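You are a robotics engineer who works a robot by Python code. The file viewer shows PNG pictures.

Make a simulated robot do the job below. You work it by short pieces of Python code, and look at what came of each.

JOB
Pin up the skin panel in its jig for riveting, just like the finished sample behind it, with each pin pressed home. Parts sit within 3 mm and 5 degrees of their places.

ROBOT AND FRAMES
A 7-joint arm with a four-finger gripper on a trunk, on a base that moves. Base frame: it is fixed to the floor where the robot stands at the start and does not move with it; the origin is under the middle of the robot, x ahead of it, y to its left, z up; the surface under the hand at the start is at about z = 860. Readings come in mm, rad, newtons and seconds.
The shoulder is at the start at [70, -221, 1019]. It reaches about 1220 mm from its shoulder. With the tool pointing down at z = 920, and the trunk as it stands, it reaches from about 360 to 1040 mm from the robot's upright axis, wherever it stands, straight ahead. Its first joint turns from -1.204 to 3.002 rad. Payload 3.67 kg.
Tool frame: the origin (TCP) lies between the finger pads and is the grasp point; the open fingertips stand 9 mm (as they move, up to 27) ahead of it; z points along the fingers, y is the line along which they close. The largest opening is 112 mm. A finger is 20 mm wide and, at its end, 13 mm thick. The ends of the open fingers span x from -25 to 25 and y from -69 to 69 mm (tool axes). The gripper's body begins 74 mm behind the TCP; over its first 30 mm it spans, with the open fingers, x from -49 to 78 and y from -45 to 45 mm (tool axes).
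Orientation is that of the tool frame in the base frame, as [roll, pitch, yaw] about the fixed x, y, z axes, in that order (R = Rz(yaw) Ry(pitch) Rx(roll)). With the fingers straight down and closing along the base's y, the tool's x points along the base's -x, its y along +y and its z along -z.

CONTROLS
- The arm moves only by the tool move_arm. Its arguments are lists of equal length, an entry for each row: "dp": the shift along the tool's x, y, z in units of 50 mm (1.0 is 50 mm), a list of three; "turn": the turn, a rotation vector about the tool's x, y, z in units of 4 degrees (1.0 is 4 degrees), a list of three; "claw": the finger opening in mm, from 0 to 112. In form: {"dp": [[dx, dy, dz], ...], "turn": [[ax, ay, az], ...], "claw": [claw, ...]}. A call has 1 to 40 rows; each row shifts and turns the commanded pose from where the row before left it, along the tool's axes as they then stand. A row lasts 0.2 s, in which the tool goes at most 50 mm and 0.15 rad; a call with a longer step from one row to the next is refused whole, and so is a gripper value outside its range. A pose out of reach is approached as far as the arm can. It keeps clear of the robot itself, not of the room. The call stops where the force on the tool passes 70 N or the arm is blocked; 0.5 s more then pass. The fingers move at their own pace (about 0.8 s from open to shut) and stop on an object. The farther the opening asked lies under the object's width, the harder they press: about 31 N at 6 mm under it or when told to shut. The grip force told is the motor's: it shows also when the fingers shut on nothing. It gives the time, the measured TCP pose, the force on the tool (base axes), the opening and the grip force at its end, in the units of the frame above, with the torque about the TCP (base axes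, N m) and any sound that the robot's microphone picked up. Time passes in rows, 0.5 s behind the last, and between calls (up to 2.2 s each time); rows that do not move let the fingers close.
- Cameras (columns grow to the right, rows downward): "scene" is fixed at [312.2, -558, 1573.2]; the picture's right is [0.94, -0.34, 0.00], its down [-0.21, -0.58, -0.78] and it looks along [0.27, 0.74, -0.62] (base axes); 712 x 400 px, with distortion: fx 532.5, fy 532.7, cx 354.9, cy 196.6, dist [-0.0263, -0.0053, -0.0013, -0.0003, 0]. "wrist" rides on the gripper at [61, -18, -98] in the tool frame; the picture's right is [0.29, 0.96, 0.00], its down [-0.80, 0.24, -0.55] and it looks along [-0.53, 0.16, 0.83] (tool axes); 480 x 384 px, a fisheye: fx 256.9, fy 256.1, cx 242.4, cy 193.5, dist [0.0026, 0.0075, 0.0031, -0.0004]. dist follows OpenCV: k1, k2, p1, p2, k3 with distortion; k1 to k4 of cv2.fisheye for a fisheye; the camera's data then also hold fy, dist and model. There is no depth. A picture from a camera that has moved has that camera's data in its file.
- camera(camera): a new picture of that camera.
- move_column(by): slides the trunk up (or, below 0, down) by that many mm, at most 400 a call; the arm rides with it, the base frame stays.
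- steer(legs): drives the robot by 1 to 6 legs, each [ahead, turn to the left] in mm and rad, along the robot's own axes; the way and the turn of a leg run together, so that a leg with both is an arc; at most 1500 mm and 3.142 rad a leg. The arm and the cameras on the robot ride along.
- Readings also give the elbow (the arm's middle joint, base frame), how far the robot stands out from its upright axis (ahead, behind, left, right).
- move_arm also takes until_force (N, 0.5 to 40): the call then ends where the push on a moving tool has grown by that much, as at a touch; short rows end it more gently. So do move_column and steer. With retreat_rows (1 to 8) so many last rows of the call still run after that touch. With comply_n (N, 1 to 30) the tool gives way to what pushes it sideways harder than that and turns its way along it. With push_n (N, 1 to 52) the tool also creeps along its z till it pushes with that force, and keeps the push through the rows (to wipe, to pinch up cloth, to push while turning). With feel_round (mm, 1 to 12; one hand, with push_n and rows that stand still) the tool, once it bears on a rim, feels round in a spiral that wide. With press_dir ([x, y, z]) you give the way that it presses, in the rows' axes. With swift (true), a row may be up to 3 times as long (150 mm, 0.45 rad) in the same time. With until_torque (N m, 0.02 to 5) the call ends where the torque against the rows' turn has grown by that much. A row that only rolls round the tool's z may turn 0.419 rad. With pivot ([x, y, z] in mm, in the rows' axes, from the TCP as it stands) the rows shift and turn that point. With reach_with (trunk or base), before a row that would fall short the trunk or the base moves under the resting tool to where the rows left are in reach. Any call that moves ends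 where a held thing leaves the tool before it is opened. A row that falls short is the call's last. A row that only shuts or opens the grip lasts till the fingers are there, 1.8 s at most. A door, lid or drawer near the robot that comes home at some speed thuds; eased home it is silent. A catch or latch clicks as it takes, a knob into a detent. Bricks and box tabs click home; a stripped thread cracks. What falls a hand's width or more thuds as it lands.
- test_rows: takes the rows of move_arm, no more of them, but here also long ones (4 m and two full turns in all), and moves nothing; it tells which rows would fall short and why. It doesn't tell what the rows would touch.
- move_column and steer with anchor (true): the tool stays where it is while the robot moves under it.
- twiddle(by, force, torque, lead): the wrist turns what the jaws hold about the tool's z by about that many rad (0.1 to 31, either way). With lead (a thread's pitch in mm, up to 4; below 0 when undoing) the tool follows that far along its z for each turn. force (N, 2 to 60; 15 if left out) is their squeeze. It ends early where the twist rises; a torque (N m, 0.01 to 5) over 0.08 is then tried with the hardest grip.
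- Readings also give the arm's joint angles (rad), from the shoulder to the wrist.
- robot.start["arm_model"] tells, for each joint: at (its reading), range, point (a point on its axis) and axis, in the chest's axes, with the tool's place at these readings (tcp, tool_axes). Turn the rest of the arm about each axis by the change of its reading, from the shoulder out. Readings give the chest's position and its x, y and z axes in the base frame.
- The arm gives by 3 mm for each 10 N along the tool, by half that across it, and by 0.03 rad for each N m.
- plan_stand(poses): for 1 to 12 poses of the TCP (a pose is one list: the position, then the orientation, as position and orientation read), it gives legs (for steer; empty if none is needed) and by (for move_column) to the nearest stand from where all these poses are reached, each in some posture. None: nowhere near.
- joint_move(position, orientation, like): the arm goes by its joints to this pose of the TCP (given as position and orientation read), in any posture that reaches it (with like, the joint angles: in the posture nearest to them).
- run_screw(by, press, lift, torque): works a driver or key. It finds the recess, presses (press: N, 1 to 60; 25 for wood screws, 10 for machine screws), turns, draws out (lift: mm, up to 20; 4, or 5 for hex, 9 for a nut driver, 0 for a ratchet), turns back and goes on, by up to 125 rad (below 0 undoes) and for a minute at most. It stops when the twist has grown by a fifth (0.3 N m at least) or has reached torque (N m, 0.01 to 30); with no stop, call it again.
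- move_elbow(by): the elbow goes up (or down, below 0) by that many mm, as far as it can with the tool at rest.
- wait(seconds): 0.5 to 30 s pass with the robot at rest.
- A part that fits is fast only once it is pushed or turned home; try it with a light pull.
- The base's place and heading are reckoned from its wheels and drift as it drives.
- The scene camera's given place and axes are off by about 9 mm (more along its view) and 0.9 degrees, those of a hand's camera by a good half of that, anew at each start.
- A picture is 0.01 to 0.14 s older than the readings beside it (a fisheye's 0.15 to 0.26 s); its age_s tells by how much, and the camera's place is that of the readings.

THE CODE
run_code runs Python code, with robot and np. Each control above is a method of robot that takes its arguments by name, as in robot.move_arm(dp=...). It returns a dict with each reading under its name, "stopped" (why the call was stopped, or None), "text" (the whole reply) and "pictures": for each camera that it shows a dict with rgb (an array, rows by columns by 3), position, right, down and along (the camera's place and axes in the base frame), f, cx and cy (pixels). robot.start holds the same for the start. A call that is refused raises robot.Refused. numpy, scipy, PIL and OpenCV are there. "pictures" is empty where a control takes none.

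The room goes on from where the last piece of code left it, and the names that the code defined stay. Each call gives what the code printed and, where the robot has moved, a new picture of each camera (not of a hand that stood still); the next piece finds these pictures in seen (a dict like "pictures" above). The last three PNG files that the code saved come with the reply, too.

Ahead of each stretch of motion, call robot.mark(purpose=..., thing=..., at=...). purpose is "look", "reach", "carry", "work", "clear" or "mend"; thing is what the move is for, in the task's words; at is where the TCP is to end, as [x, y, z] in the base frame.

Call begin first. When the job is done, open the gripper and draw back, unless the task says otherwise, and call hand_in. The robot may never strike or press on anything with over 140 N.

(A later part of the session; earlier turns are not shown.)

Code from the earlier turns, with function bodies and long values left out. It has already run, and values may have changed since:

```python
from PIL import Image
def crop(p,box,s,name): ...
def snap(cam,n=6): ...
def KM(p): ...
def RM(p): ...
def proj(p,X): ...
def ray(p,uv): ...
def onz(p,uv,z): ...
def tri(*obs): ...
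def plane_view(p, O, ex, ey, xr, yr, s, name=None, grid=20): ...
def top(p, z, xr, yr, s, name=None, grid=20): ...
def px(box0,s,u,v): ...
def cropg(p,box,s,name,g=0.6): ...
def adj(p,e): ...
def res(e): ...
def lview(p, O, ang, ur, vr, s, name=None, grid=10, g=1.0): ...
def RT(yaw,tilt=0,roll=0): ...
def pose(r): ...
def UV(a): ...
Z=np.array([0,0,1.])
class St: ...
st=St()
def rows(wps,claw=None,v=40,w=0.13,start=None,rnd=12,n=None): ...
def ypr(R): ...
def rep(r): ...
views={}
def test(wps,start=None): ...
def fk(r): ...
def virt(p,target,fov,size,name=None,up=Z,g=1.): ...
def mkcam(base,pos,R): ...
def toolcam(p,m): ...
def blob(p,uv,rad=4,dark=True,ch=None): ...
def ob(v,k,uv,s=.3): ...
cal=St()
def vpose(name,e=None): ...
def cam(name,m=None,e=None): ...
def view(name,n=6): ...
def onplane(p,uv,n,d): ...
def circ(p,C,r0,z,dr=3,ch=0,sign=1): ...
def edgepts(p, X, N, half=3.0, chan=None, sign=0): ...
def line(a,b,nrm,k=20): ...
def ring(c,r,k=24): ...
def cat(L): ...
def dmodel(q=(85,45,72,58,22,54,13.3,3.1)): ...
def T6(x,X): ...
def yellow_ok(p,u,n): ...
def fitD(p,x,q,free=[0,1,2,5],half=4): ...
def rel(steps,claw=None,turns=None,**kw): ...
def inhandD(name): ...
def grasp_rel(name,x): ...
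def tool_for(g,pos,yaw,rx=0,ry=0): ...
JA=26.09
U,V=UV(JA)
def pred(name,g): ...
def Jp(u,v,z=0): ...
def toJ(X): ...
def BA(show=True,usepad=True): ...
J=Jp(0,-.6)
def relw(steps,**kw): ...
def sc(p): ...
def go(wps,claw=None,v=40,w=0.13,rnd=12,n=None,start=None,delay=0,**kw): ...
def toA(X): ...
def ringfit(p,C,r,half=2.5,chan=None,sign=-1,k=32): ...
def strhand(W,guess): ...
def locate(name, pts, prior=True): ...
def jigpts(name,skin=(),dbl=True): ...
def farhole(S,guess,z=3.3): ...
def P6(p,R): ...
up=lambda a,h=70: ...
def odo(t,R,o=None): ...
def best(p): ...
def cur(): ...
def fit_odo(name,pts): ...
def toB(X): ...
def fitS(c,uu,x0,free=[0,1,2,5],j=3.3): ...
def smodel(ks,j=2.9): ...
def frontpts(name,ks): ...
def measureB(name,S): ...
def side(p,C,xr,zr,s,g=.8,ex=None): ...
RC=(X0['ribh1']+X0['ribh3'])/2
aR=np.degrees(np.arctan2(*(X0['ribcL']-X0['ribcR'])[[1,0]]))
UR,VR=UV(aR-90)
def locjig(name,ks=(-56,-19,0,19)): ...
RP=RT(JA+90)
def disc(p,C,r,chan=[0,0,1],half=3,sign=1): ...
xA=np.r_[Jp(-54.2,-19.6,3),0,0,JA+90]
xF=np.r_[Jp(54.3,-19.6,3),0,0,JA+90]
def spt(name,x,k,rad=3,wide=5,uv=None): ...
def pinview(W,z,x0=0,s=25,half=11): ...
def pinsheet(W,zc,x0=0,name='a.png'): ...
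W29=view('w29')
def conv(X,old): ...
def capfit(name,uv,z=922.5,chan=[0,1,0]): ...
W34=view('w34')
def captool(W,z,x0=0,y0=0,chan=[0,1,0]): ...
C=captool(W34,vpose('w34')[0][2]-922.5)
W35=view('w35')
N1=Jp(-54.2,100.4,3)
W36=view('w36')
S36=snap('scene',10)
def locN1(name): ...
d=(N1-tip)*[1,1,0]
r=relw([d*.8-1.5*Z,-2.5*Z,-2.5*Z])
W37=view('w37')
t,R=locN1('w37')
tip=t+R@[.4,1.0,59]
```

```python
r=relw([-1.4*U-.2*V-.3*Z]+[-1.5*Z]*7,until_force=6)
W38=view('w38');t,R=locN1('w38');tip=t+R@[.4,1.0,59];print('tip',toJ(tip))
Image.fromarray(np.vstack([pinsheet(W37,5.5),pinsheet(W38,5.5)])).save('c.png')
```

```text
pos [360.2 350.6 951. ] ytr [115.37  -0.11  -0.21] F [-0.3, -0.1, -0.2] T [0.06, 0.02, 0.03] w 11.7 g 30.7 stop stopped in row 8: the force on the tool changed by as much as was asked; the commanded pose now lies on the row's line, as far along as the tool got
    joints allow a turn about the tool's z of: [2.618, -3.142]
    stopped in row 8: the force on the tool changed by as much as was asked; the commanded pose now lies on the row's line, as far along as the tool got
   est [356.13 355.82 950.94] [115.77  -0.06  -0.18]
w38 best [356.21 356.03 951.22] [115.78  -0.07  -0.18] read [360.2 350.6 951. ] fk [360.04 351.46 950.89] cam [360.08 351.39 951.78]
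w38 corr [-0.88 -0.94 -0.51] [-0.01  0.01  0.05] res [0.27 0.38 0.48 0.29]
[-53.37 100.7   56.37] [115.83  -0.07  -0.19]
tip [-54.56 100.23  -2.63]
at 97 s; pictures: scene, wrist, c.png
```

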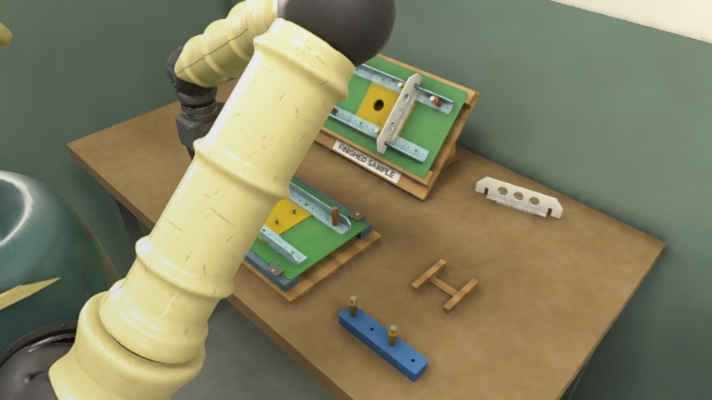

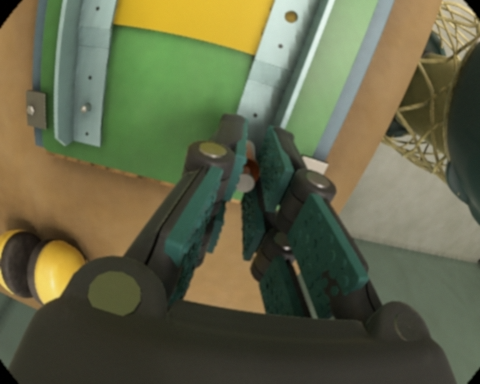

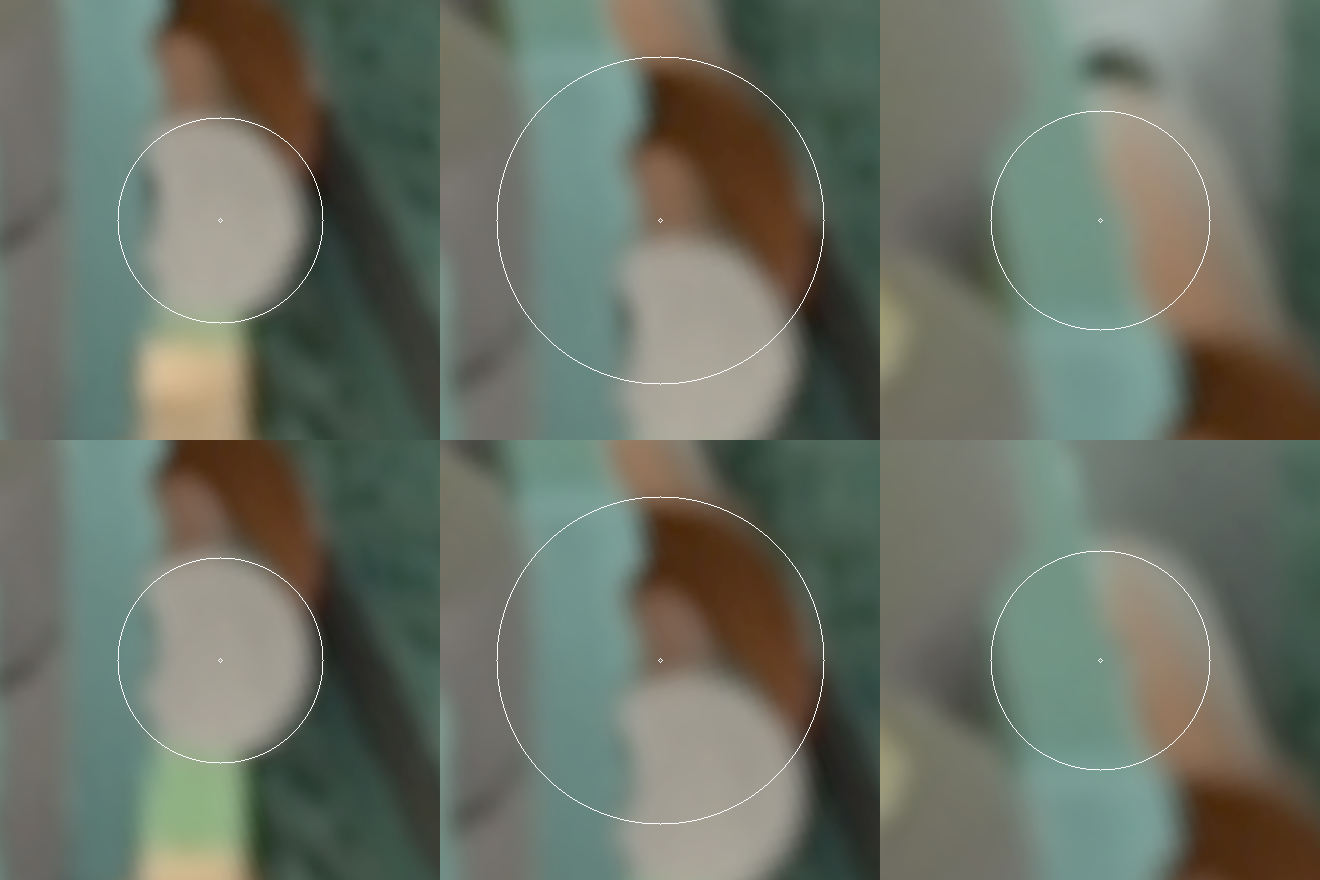

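```python
robot.mark(purpose='work',thing='second copper pin',at=(N1+47*Z).tolist())
r=relw([-.4*U-.2*V-.5*Z]+[-1.5*Z]*8,until_force=22);print(toJ(st.cmd[0]))
if 'snap' in r['text']:
    r=relw([3*Z,3*Z,2*Z,0*Z,0*Z]);print(toJ(st.cmd[0]))
W39=view('w39');t,R=locN1('w39')
```

```text
pos [358.7 351.2 944.4] ytr [115.31  -0.    -0.09] F [0.4, -0.3, 16.1] T [-0.01, -0.02, -0.02] w 11.7 g 30.8 stop None
    joints allow a turn about the tool's z of: [2.618, -3.142]
    heard: snap
   est [354.74 356.02 944.76] [115.73  -0.05   0.  ]
[-53.49 101.79  50.41]
pos [358.9 351.2 944.4] ytr [115.43   0.17  -0.26] F [0.2, 1.5, -3.5] T [0.08, 0.01, 0.01] w 11.7 g 30.6 stop None
    mean force: [-0.11, 0.63, -2.65]
    joints allow a turn about the tool's z of: [2.618, -3.142]
   est [354.4  355.41 944.55] [115.77   0.06  -0.26]
[-54.07 101.4   50.2 ]
w39 best [354.59 355.73 945.  ] [115.76   0.02  -0.22] read [358.9 351.2 944.4] fk [357.87 350.06 944.71] cam [358.68 351.31 945.89]
w39 corr [-0.06 -0.87 -0.02] [-0.01 -0.    0.07] res [0.35 0.55 0.53 0.32]
[-54.19 100.84  50.63] [115.83   0.01  -0.22]
at 100 s; pictures: scene, wrist
```

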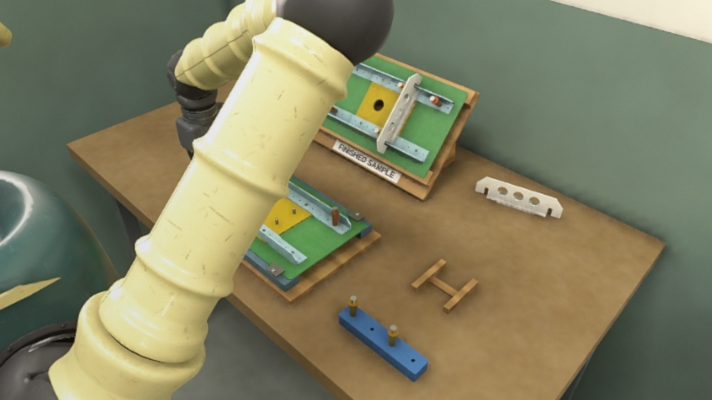

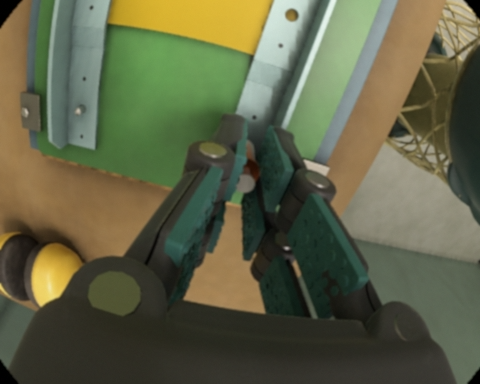

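```python
robot.mark(purpose='clear',thing='second copper pin',at=(N1+95*Z).tolist())
r=rel([[0,0,0]],claw=26)
t,R=st.cmd
GR=np.r_[RC[:2],917]+1.5*UR+5*VR;RR=RT(aR)
test([(t+50*Z,RP),(Jp(230,-260,105),RT(124)),(GR+45*Z,RR),(GR,RR),(GR+95*Z,RR),(Jp(200,-290,118),RT(160)),(Jp(0,-73,112),RT(206.1)),(Jp(0,-73,60),RT(206.1))])
robot.mark(purpose='reach',thing='rib',at=GR.tolist())
r=go([(t+55*Z,RP),(Jp(230,-250,100),RT(124)),(GR+42*Z,RR)],v=40,rnd=14,start=(t,RT(115.77,0,-.15)))
W40=view('w40');S40=snap('scene');crop(W40,(0,0,480,384),3,'a.png');crop(S40,(160,130,400,310),5,'b.png')
```

```text
pos [358.6 350.4 945.4] ytr [115.37  -0.23   0.21] F [0.0, 0.0, 1.2] T [0.0, 0.04, 0.0] w 25.7 g 0.0 stop None
    mean force: [-0.12, 0.3, -1.43]
    joints allow a turn about the tool's z of: [2.618, -3.142]
   est [354.28 354.67 946.01] [115.74  -0.24   0.19]
every row is in reach
pos [954.4 154.  961.8] ytr [128.83  -0.29  -0.26] F [0.2, -0.3, 0.4] T [-0.02, -0.01, -0.02] w 25.7 g 0.1 stop None
    joints allow a turn about the tool's z of: [5.061, -1.571]
   rows 20 est [951.04 162.15 962.15] [129.23  -0.34  -0.25] minus aim [-0.64  2.81  3.15] [-0.42 -0.02  0.01] elbow [626.1, -195.8, 1219.0] q [2.04, 0.429, 0.986, 1.101, -1.028, -1.463, -1.363]
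w40 best [951.65 162.53 962.23] [129.22  -0.37  -0.25] read [954.4 154.  961.8] fk [953.23 153.31 962.5 ] cam [955.44 154.48 962.39]
at 105 s; pictures: scene, wrist, a.png, b.png
```

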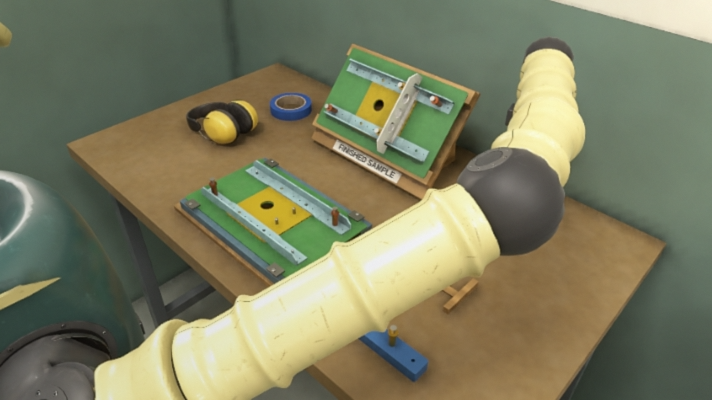

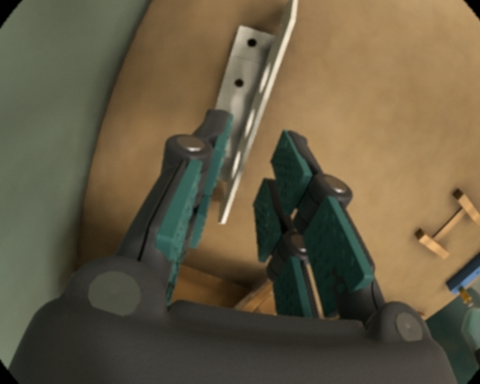

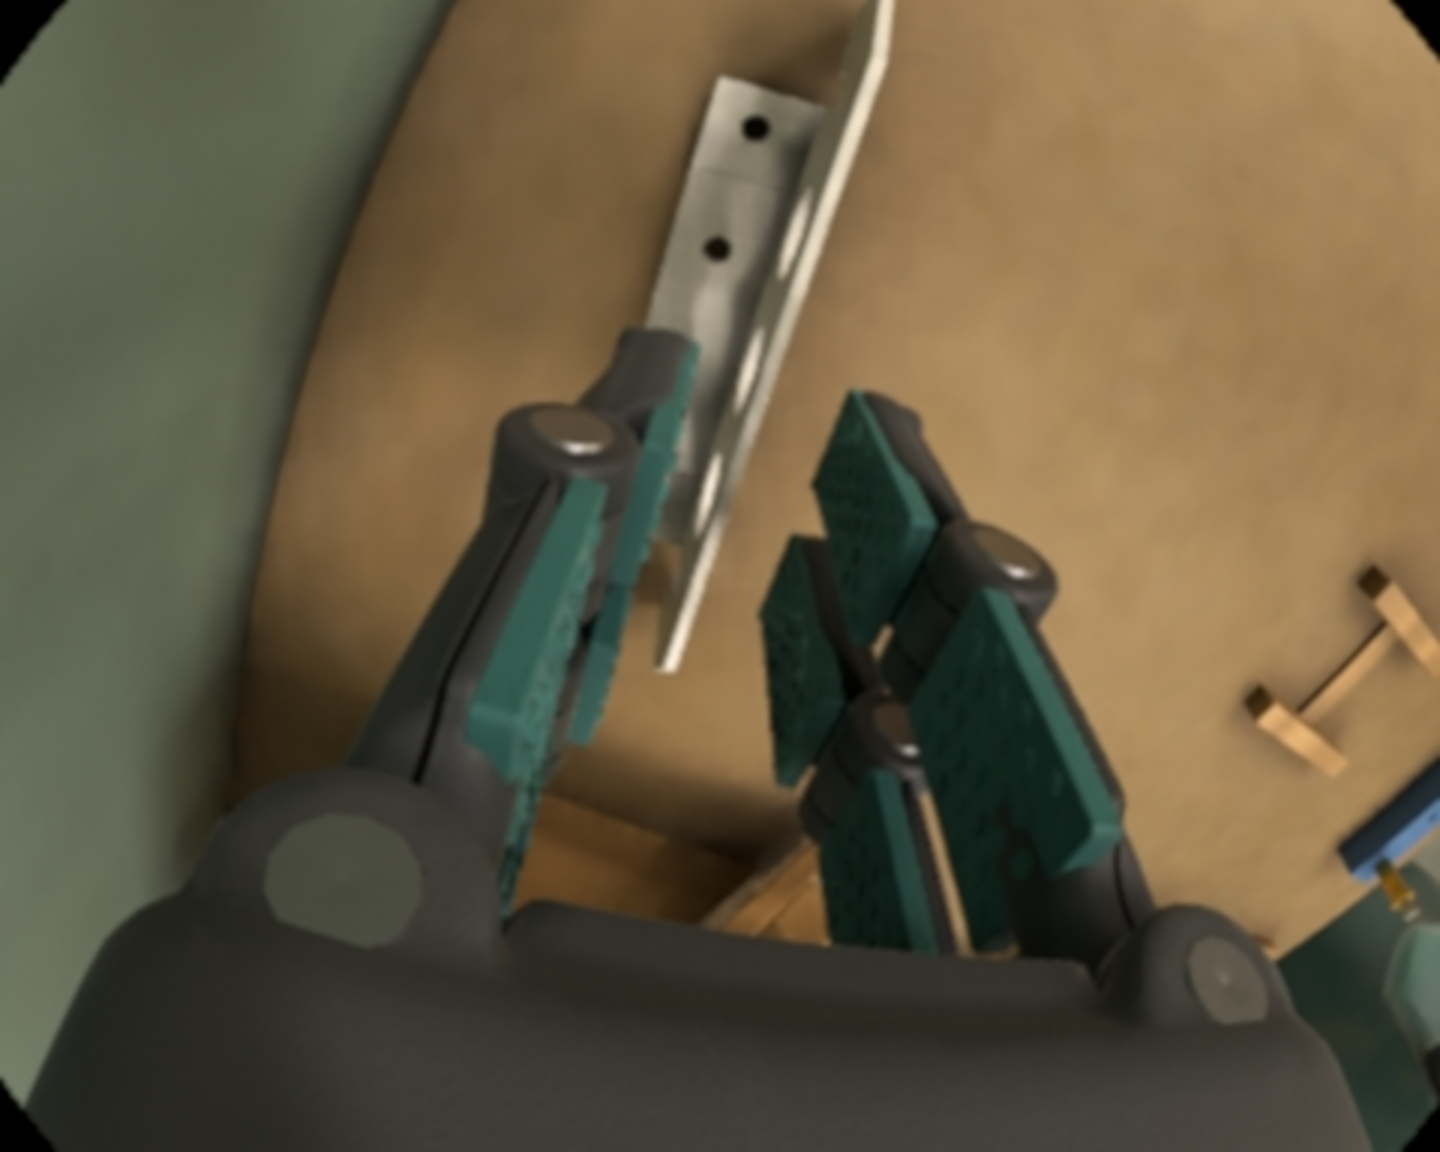

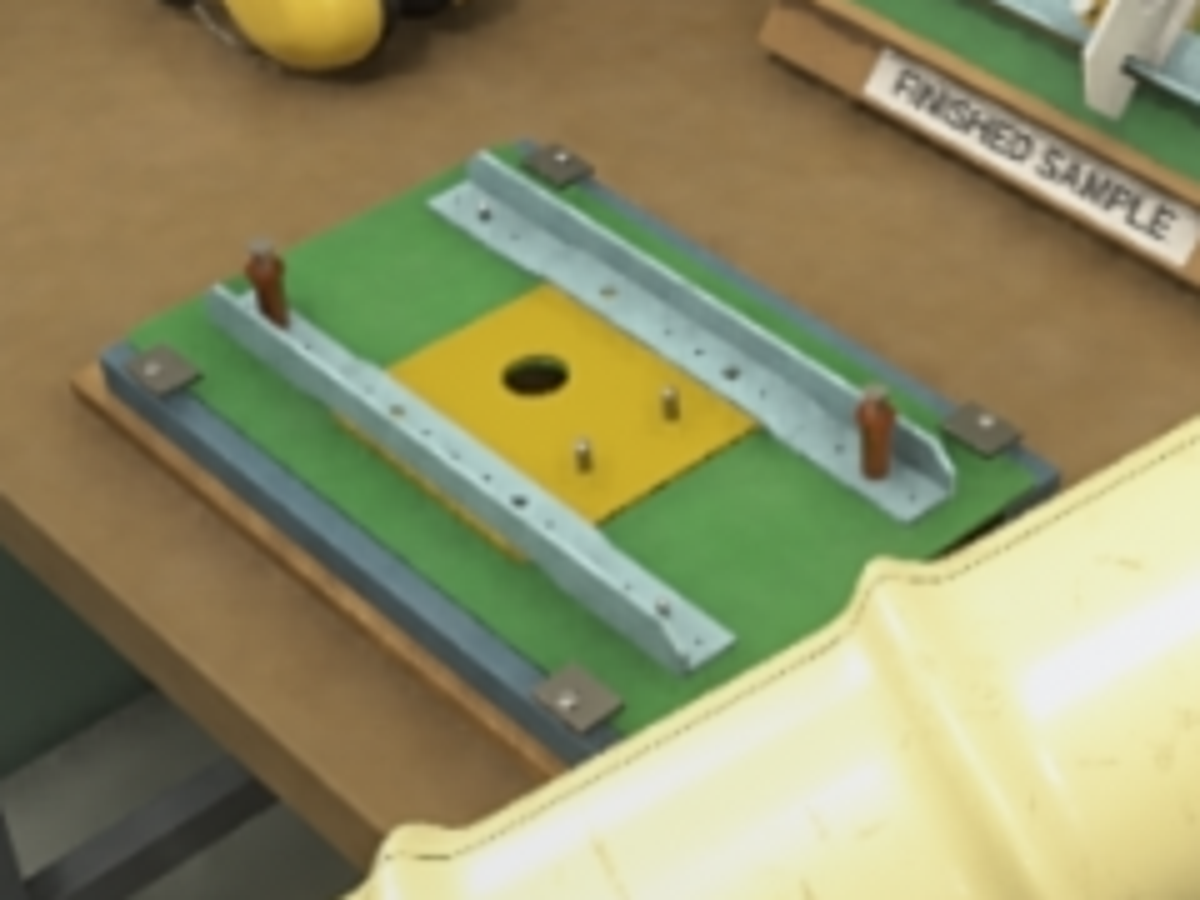

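```python
c=cam('w40');t,R=vpose('w40');OR_=RC*[1,1,0]
def toR(X): d=np.asarray(X)-OR_;return np.stack([d@UR,d@VR,d@Z],-1)
uR=[blob(W40,px((0,0),3,*a),7) for a in((756,128),(717,249))]
print('holes',toR(onz(c,uR,866.5)),'tcp',toR(t))
print('web',toR(onz(c,[px((0,0),3,*a) for a in[(880,62),(826,220),(770,378),(715,540),(671,668)]],910.5)))
Image.fromarray(np.vstack([lview(c,OR_+z*Z,aR-90,(-15,40),(-100,100),7,None,10) for z in(866.5,910.5)])).save('a.png')
```

```text
holes [[ 16.62 -54.25 866.5 ]
 [ 16.21 -22.53 866.5 ]] tcp [  3.5    7.49 962.23]
web [[  0.57 -73.58 910.5 ]
 [  0.05 -41.07 910.5 ]
 [  0.03  -7.09 910.5 ]
 [ -0.3   32.74 910.5 ]
 [ -0.34  72.01 910.5 ]]
at 105 s; pictures: a.png
```

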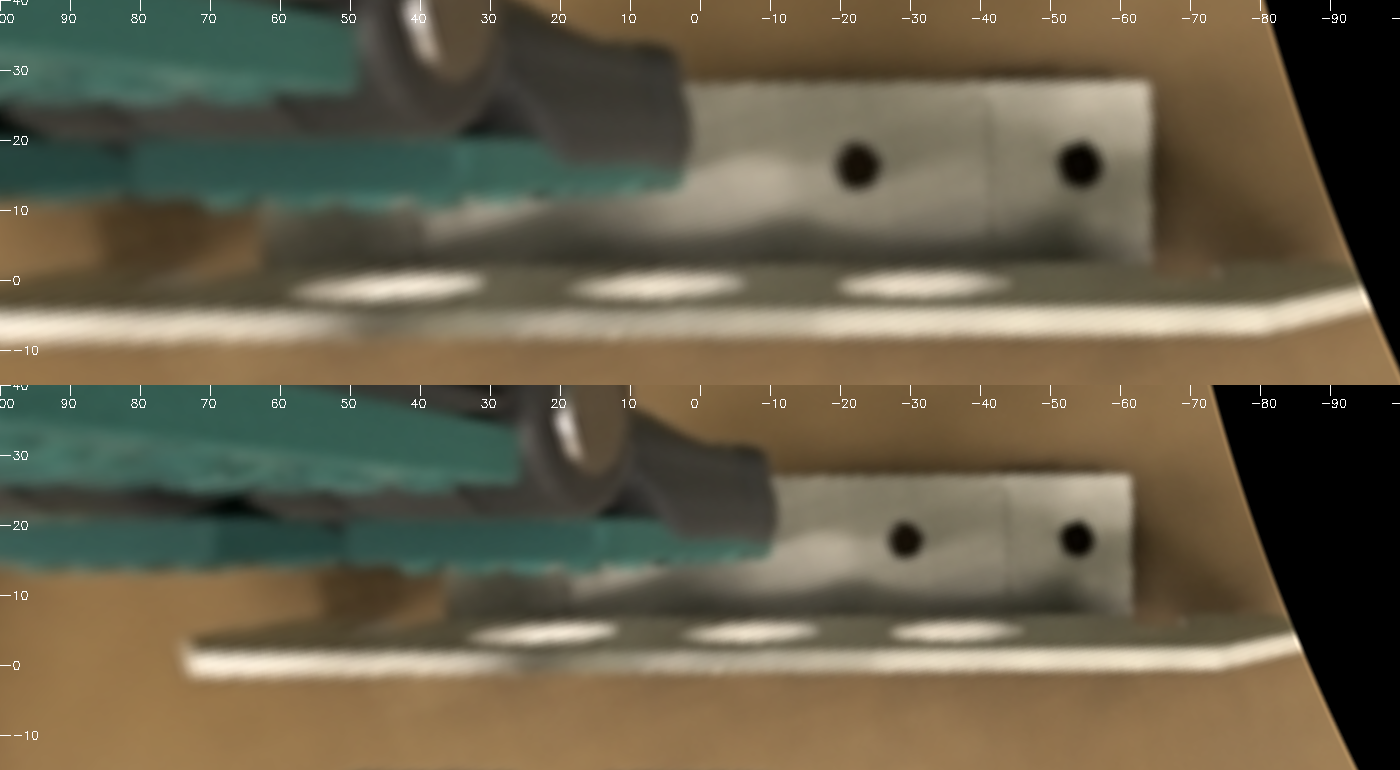

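```python
GR=OR_+.4*UR+5*VR+916*Z;RR=RT(aR+.35)
r=go([(GR+22*Z,RR),(GR,RR)],v=20,rnd=6,start=(t-.8*Z,RT(129.22,-.2,-.12)))
W41=view('w41');print(toR(vpose('w41')[0]))
tc=toolcam(W41,cal.m)
im=plane_view(tc,[0,0,vpose('w41')[0][2]-910.5],[1,0,0],[0,1,0],(-80,90),(-15,15),7).copy();im[105,::4]=255;Image.fromarray(im).save('a.png')
r=rel([[0,0,0]],claw=0)
W42=view('w42');crop(W42,(120,0,400,330),4,'b.png')
```

```text
pos [954.5 148.6 915.9] ytr [129.35  -0.11   0.32] F [0.0, 0.2, 0.4] T [0.0, -0.01, 0.02] w 25.7 g 0.0 stop None
    joints allow a turn about the tool's z of: [5.236, -1.571]
   rows 5 est [950.85 156.83 915.38] [129.71  -0.15   0.25] minus aim [ 0.03 -1.82 -0.62] [ 0.05 -0.29  0.14] elbow [632.3, -206.7, 1203.5] q [2.012, 0.449, 0.958, 1.15, -1.04, -1.388, -1.356]
w41 best [950.58 157.   915.6 ] [129.69  -0.17   0.25] read [954.5 148.6 915.9] fk [952.69 148.07 914.87] cam [952.58 148.53 916.04]
[ -0.82   3.88 915.6 ]
pos [953.1 148.8 916.3] ytr [129.35  -0.11   0.32] F [-0.8, 1.1, 0.2] T [0.0, 0.0, 0.0] w 3.0 g 27.7 stop None
    mean force: [0.21, 0.08, 0.11]
    joints allow a turn about the tool's z of: [5.236, -1.571]
   est [949.79 156.98 916.21] [129.72  -0.1    0.27]
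w42 best [949.7  157.15 916.33] [129.7   -0.13   0.25] read [953.1 148.8 916.3] fk [951.97 148.2  916.12] cam [952.04 148.68 916.58]
at 107 s; pictures: scene, wrist, a.png, b.png
```

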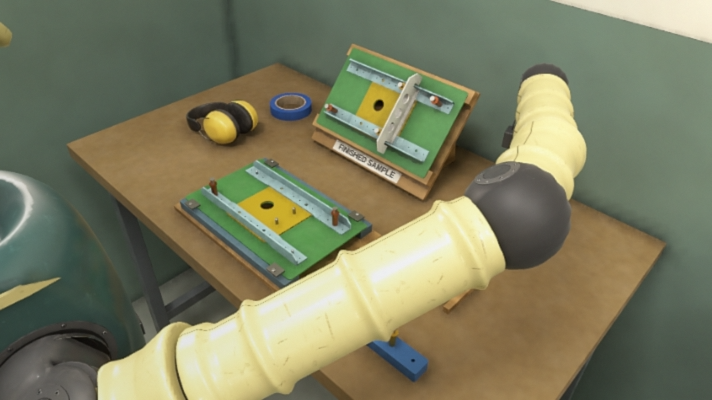

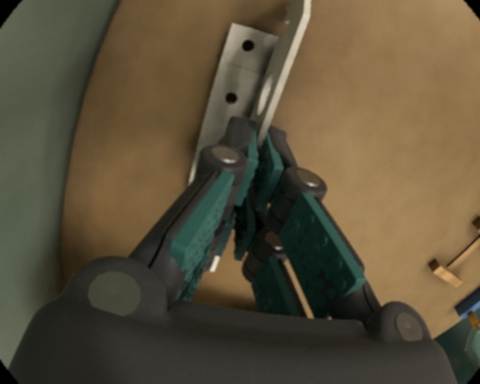

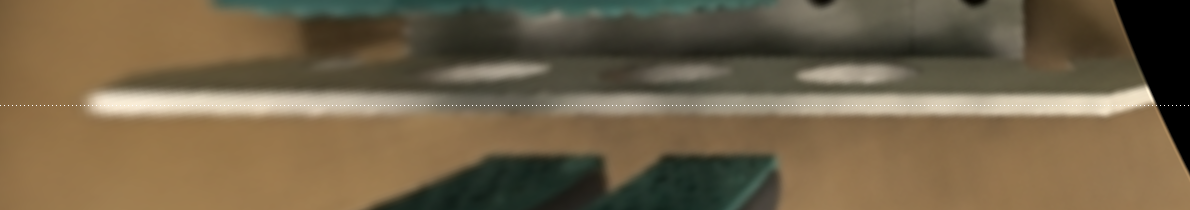

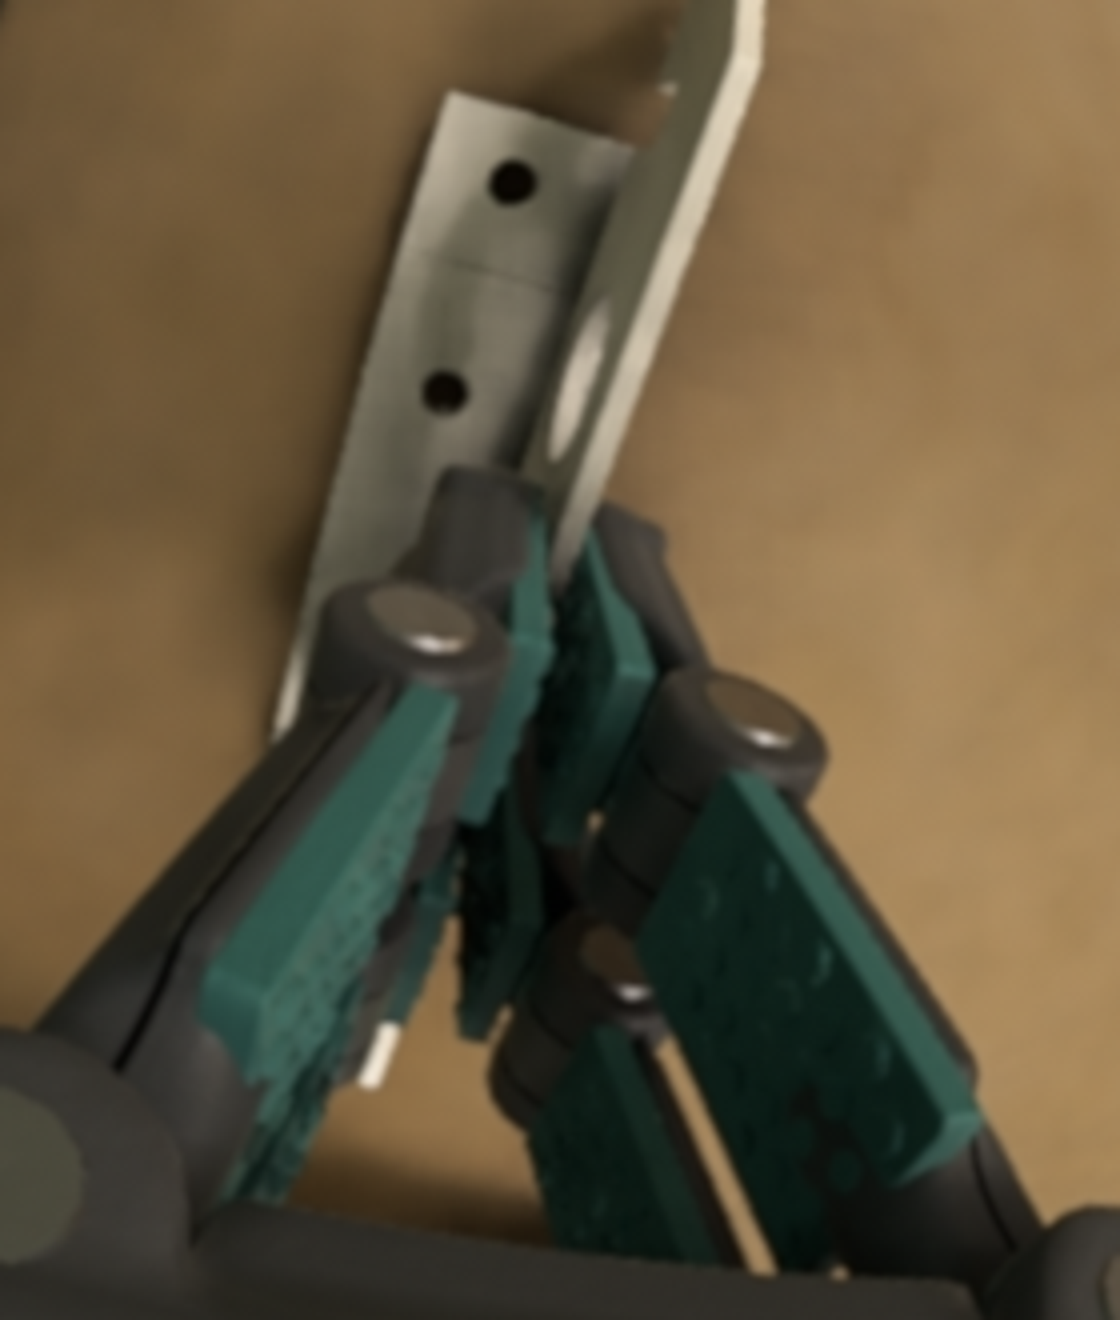

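```python
u42=[blob(W42,px((120,0),4,*a),8) for a in((512,182),(444,392))]
hR=onz(toolcam(W42,cal.m),u42,49.8);print(hR)
cR=np.array([hR[:,0].mean()-38,hR[:,1].mean(),49.8])   # middle of the hole row, flange top
RQ=RT(JA+180);PQ=Jp(0,-57.6,9+22)-RQ@cR
robot.mark(purpose='carry',thing='rib',at=(PQ-22*Z).tolist())
r=go([(GR+70*Z-10*U,RR),(Jp(190,-290,118),RT(165)),(PQ+36*Z,RQ),(PQ,RQ)],v=35,rnd=12,start=(GR,RR))
W43=view('w43');S43=snap('scene');crop(W43,(0,0,480,384),3,'a.png');crop(S43,(160,130,400,310),5,'b.png')
```

```text
[[ 58.77 -16.48  49.8 ]
 [ 27.06 -16.31  49.8 ]]
pos [477.6 213.3 974.2] ytr [-154.1    -0.29   -0.15] F [-0.1, -1.0, -0.8] T [-0.01, 0.0, 0.0] w 3.0 g 27.6 stop None
    joints allow a turn about the tool's z of: [5.76, -1.396]
   rows 20 est [474.78 218.8  974.41] [-153.7    -0.31   -0.09] minus aim [-0.89 -0.7  -0.74] [ 0.06 -0.32  0.21] elbow [578.5, -246.7, 1302.5] q [2.236, 0.499, 1.264, 2.143, -1.058, -1.311, -1.737]
w43 best [474.7  219.46 974.22] [-153.68   -0.35   -0.05] read [477.6 213.3 974.2] fk [478.25 213.25 974.61] cam [477.95 214.95 973.85]
at 111 s; pictures: scene, wrist, a.png, b.png
```

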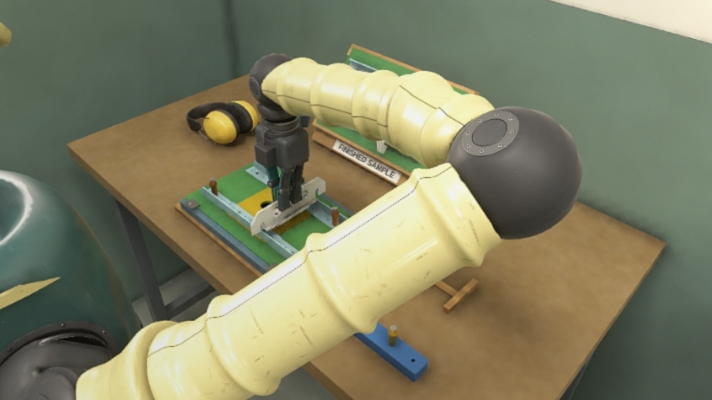

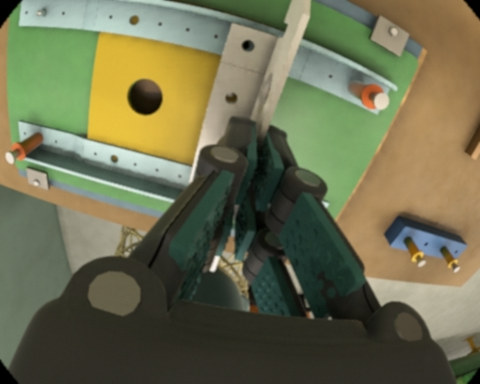

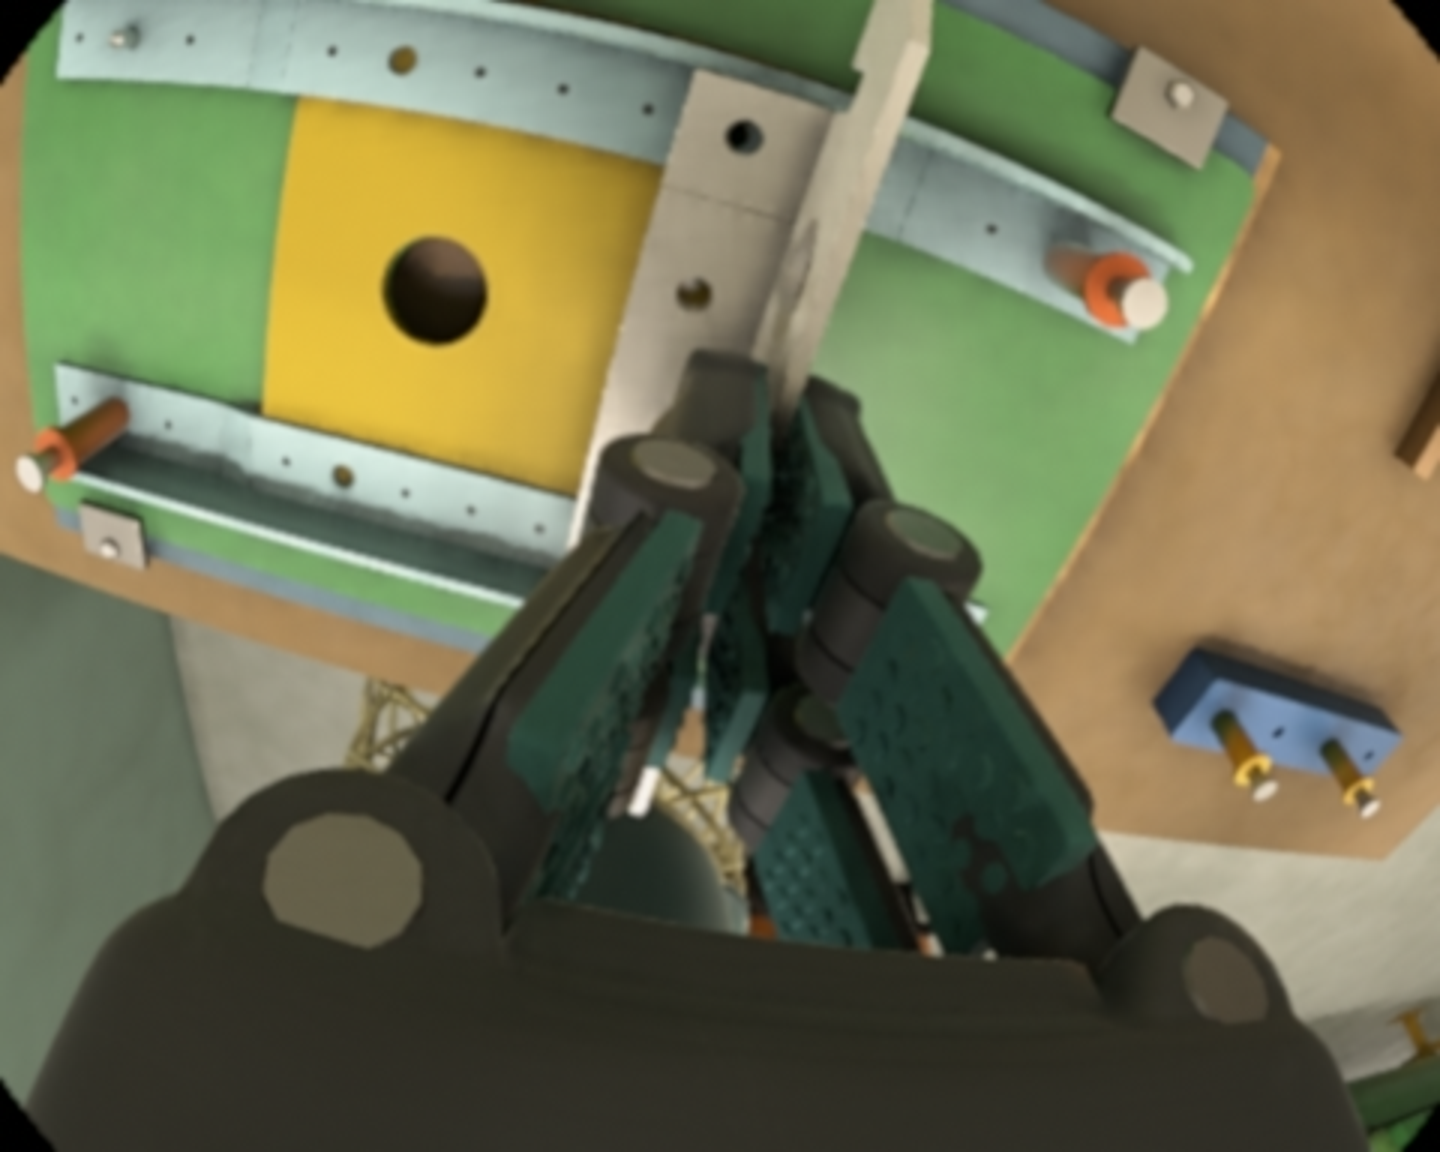

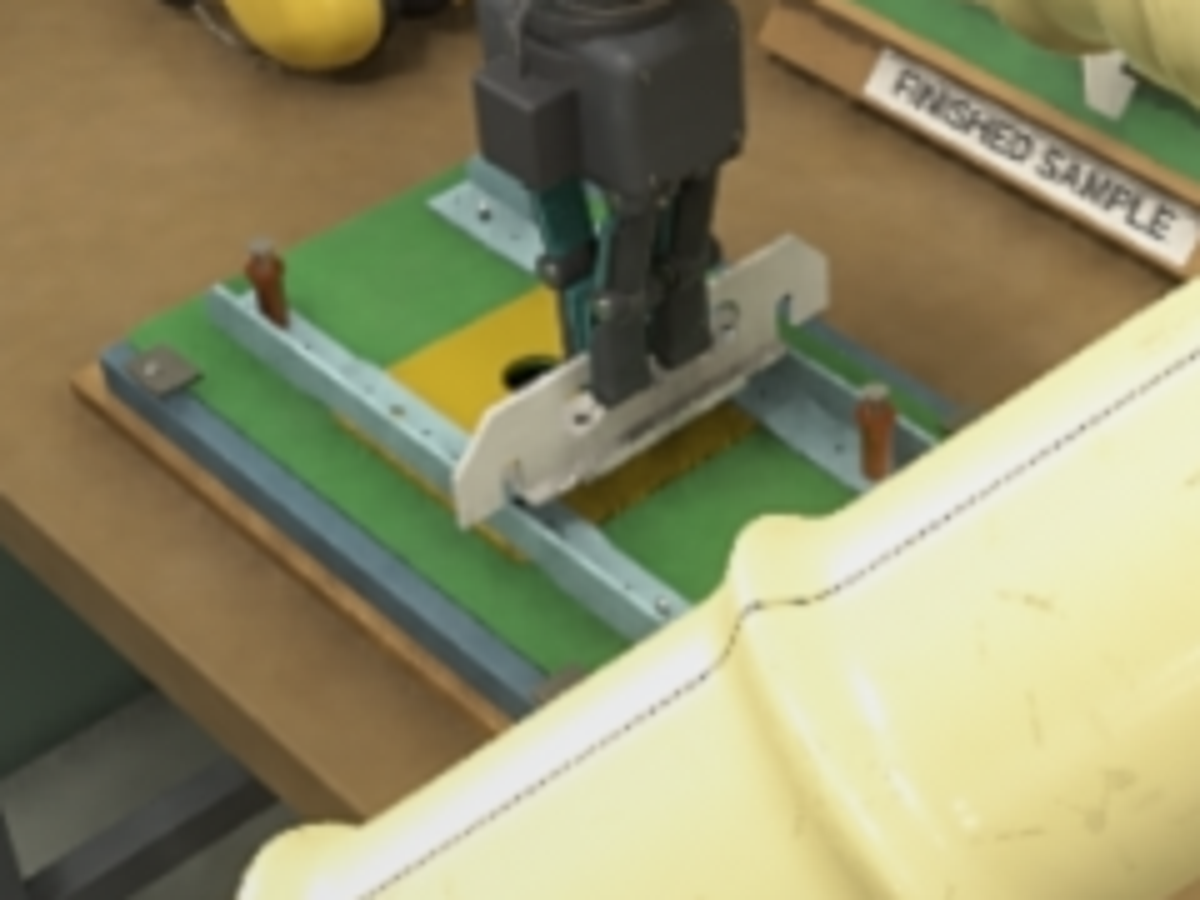

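```python
def locR(name,show=True):
    pts=[spt(name,xF,k) for k in(100,56,19,0,-19,-100)]+[spt(name,xA,k,wide=4) for k in(100,56,19,0,-19)]
    t,R=locate(name,pts);tc=toolcam(views[name],cal.m)
    H=np.array([ringfit(tc,h,3.0,2.5,[1,0,0])[0] for h in hR]);print('in hand',H.ravel())
    print(ypr(R),'yaw err',ypr(R)[0]+180-JA,'holes',toJ(t+H@R.T).ravel());return t,R,H
t,R,H=locR('w43')
e=np.array([54,-57.6,0])*.5+np.array([22,-57.6,0])*.5-toJ(t+H@R.T).mean(0);print(e)
d=e[0]*U+e[1]*V;ye=ypr(R)[0]+180-JA
r=relw([d*.8-2*Z,-2.5*Z,-2*Z],turns=[[0,0,ye*.7],[0,0,0],[0,0,0]])
W44=view('w44');t,R,H=locR('w44');cropg(W44,(205,25,285,120),11,'a.png',.6)
```

```text
w43 corr [ 2.17 -1.8   2.36] [0.03 0.   0.28] res [0.28 0.09 0.03 0.15 0.17 0.29 0.34 0.29 0.19 0.31 0.18]
in hand [ 58.74 -16.1   49.8   26.98 -16.31  49.8 ]
[-153.41   -0.36   -0.03] yaw err 0.5024286581353046 holes [ 54.25 -59.59  32.78  22.49 -59.66  32.59]
[ -0.37   2.02 -32.69]
pos [477.  213.1 969.6] ytr [-154.5    -0.23   -0.21] F [0.3, -0.6, -0.9] T [-0.01, -0.03, 0.01] w 3.0 g 27.2 stop None
    joints allow a turn about the tool's z of: [5.76, -1.396]
   est [474.   218.46 969.36] [-154.15   -0.24   -0.12]
w44 best [474.39 218.25 969.36] [-154.14   -0.26   -0.06] read [477.  213.1 969.6] fk [477.27 212.76 969.12] cam [478.57 212.03 969.35]
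w44 corr [ 0.95 -0.13  1.33] [ 0.04 -0.01  0.2 ] res [0.38 0.04 0.14 0.1  0.17 0.12 0.36 0.35 0.2  0.12 0.29]
in hand [ 58.65 -16.17  49.8   27.03 -16.29  49.8 ]
[-153.94   -0.28   -0.04] yaw err -0.029302606391663488 holes [ 53.08 -58.99  26.82  21.46 -58.85  26.66]
at 112 s; pictures: scene, wrist, a.png
```

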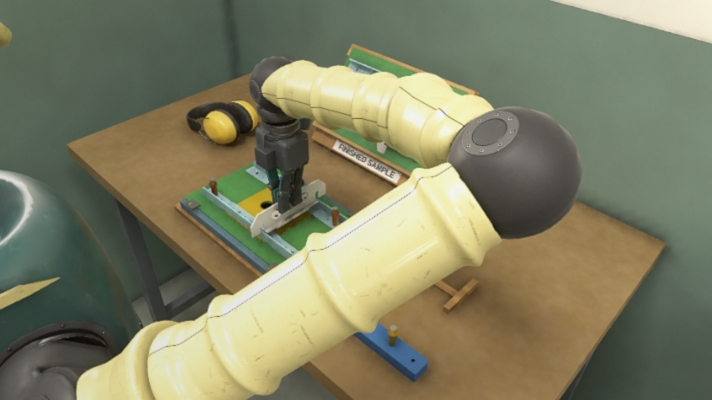

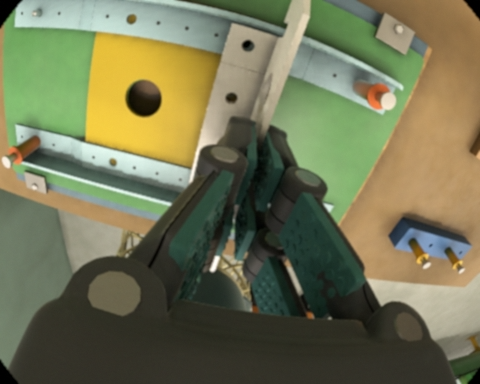

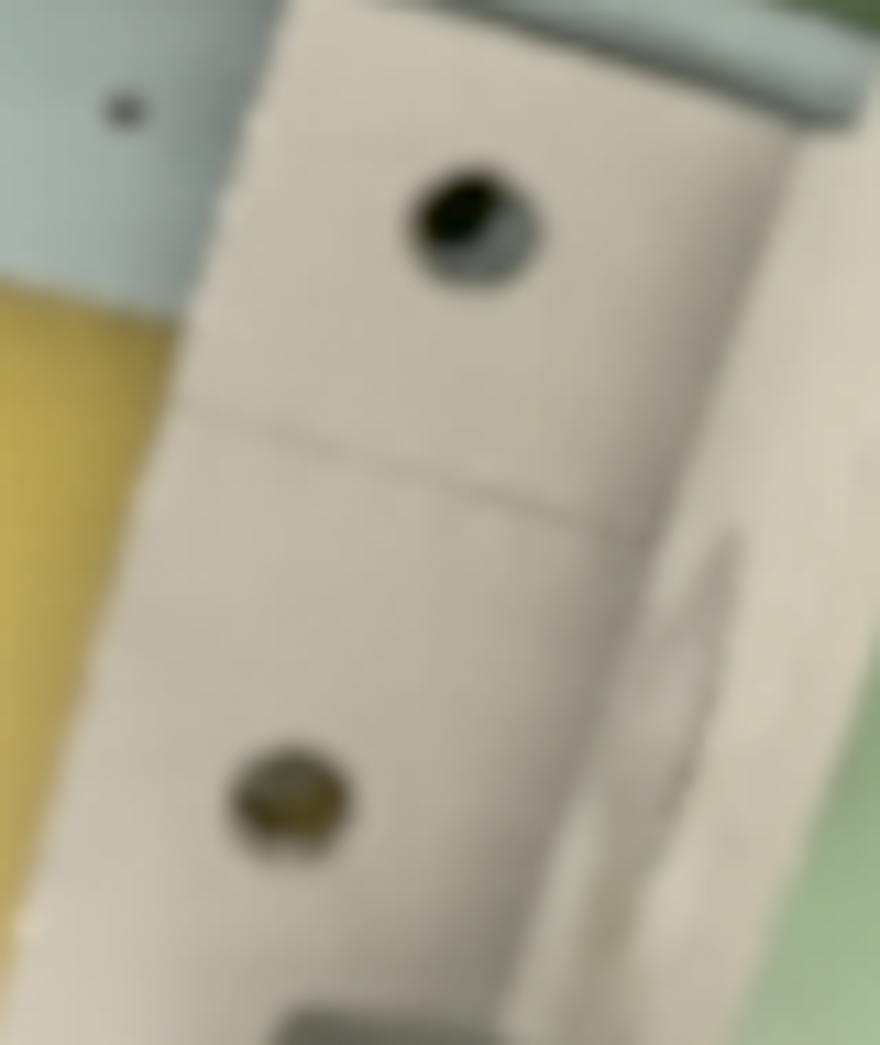

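```python
r=relw([.75*U+1.2*V-.7*Z]+[-1.6*Z]*12,until_force=10)
W45=view('w45');S45=snap('scene');t,R,H=locR('w45');cropg(W45,(205,25,285,120),11,'a.png',.6);crop(S45,(230,160,350,260),9,'b.png')
```

```text
pos [478.5 214.4 953.8] ytr [-154.5    -0.17   -0.21] F [-2.5, -3.0, 2.8] T [-0.03, 0.05, -0.02] w 3.0 g 28.0 stop stopped in row 12: the force on the tool changed by as much as was asked; the commanded pose now lies on the row's line, as far along as the tool got
    joints allow a turn about the tool's z of: [5.76, -1.396]
    stopped in row 12: the force on the tool changed by as much as was asked; the commanded pose now lies on the row's line, as far along as the tool got
   est [475.01 220.15 954.07] [-154.16   -0.19   -0.14]
w45 best [475.02 220.18 954.51] [-154.15   -0.22   -0.13] read [478.5 214.4 953.8] fk [477.82 214.83 954.34] cam [478.46 214.41 955.4 ]
w45 corr [ 0.81  0.01 -0.39] [ 0.04 -0.    0.28] res [0.32 0.06 0.09 0.09 0.11 0.23 0.34 0.31 0.16 0.33 0.38]
in hand [ 58.54 -15.95  49.8   26.92 -15.85  49.8 ]
[-153.87   -0.24   -0.09] yaw err 0.043324380833784204 holes [ 54.27 -57.54  10.2   22.64 -57.67  10.06]
at 115 s; pictures: scene, wrist, a.png, b.png
```

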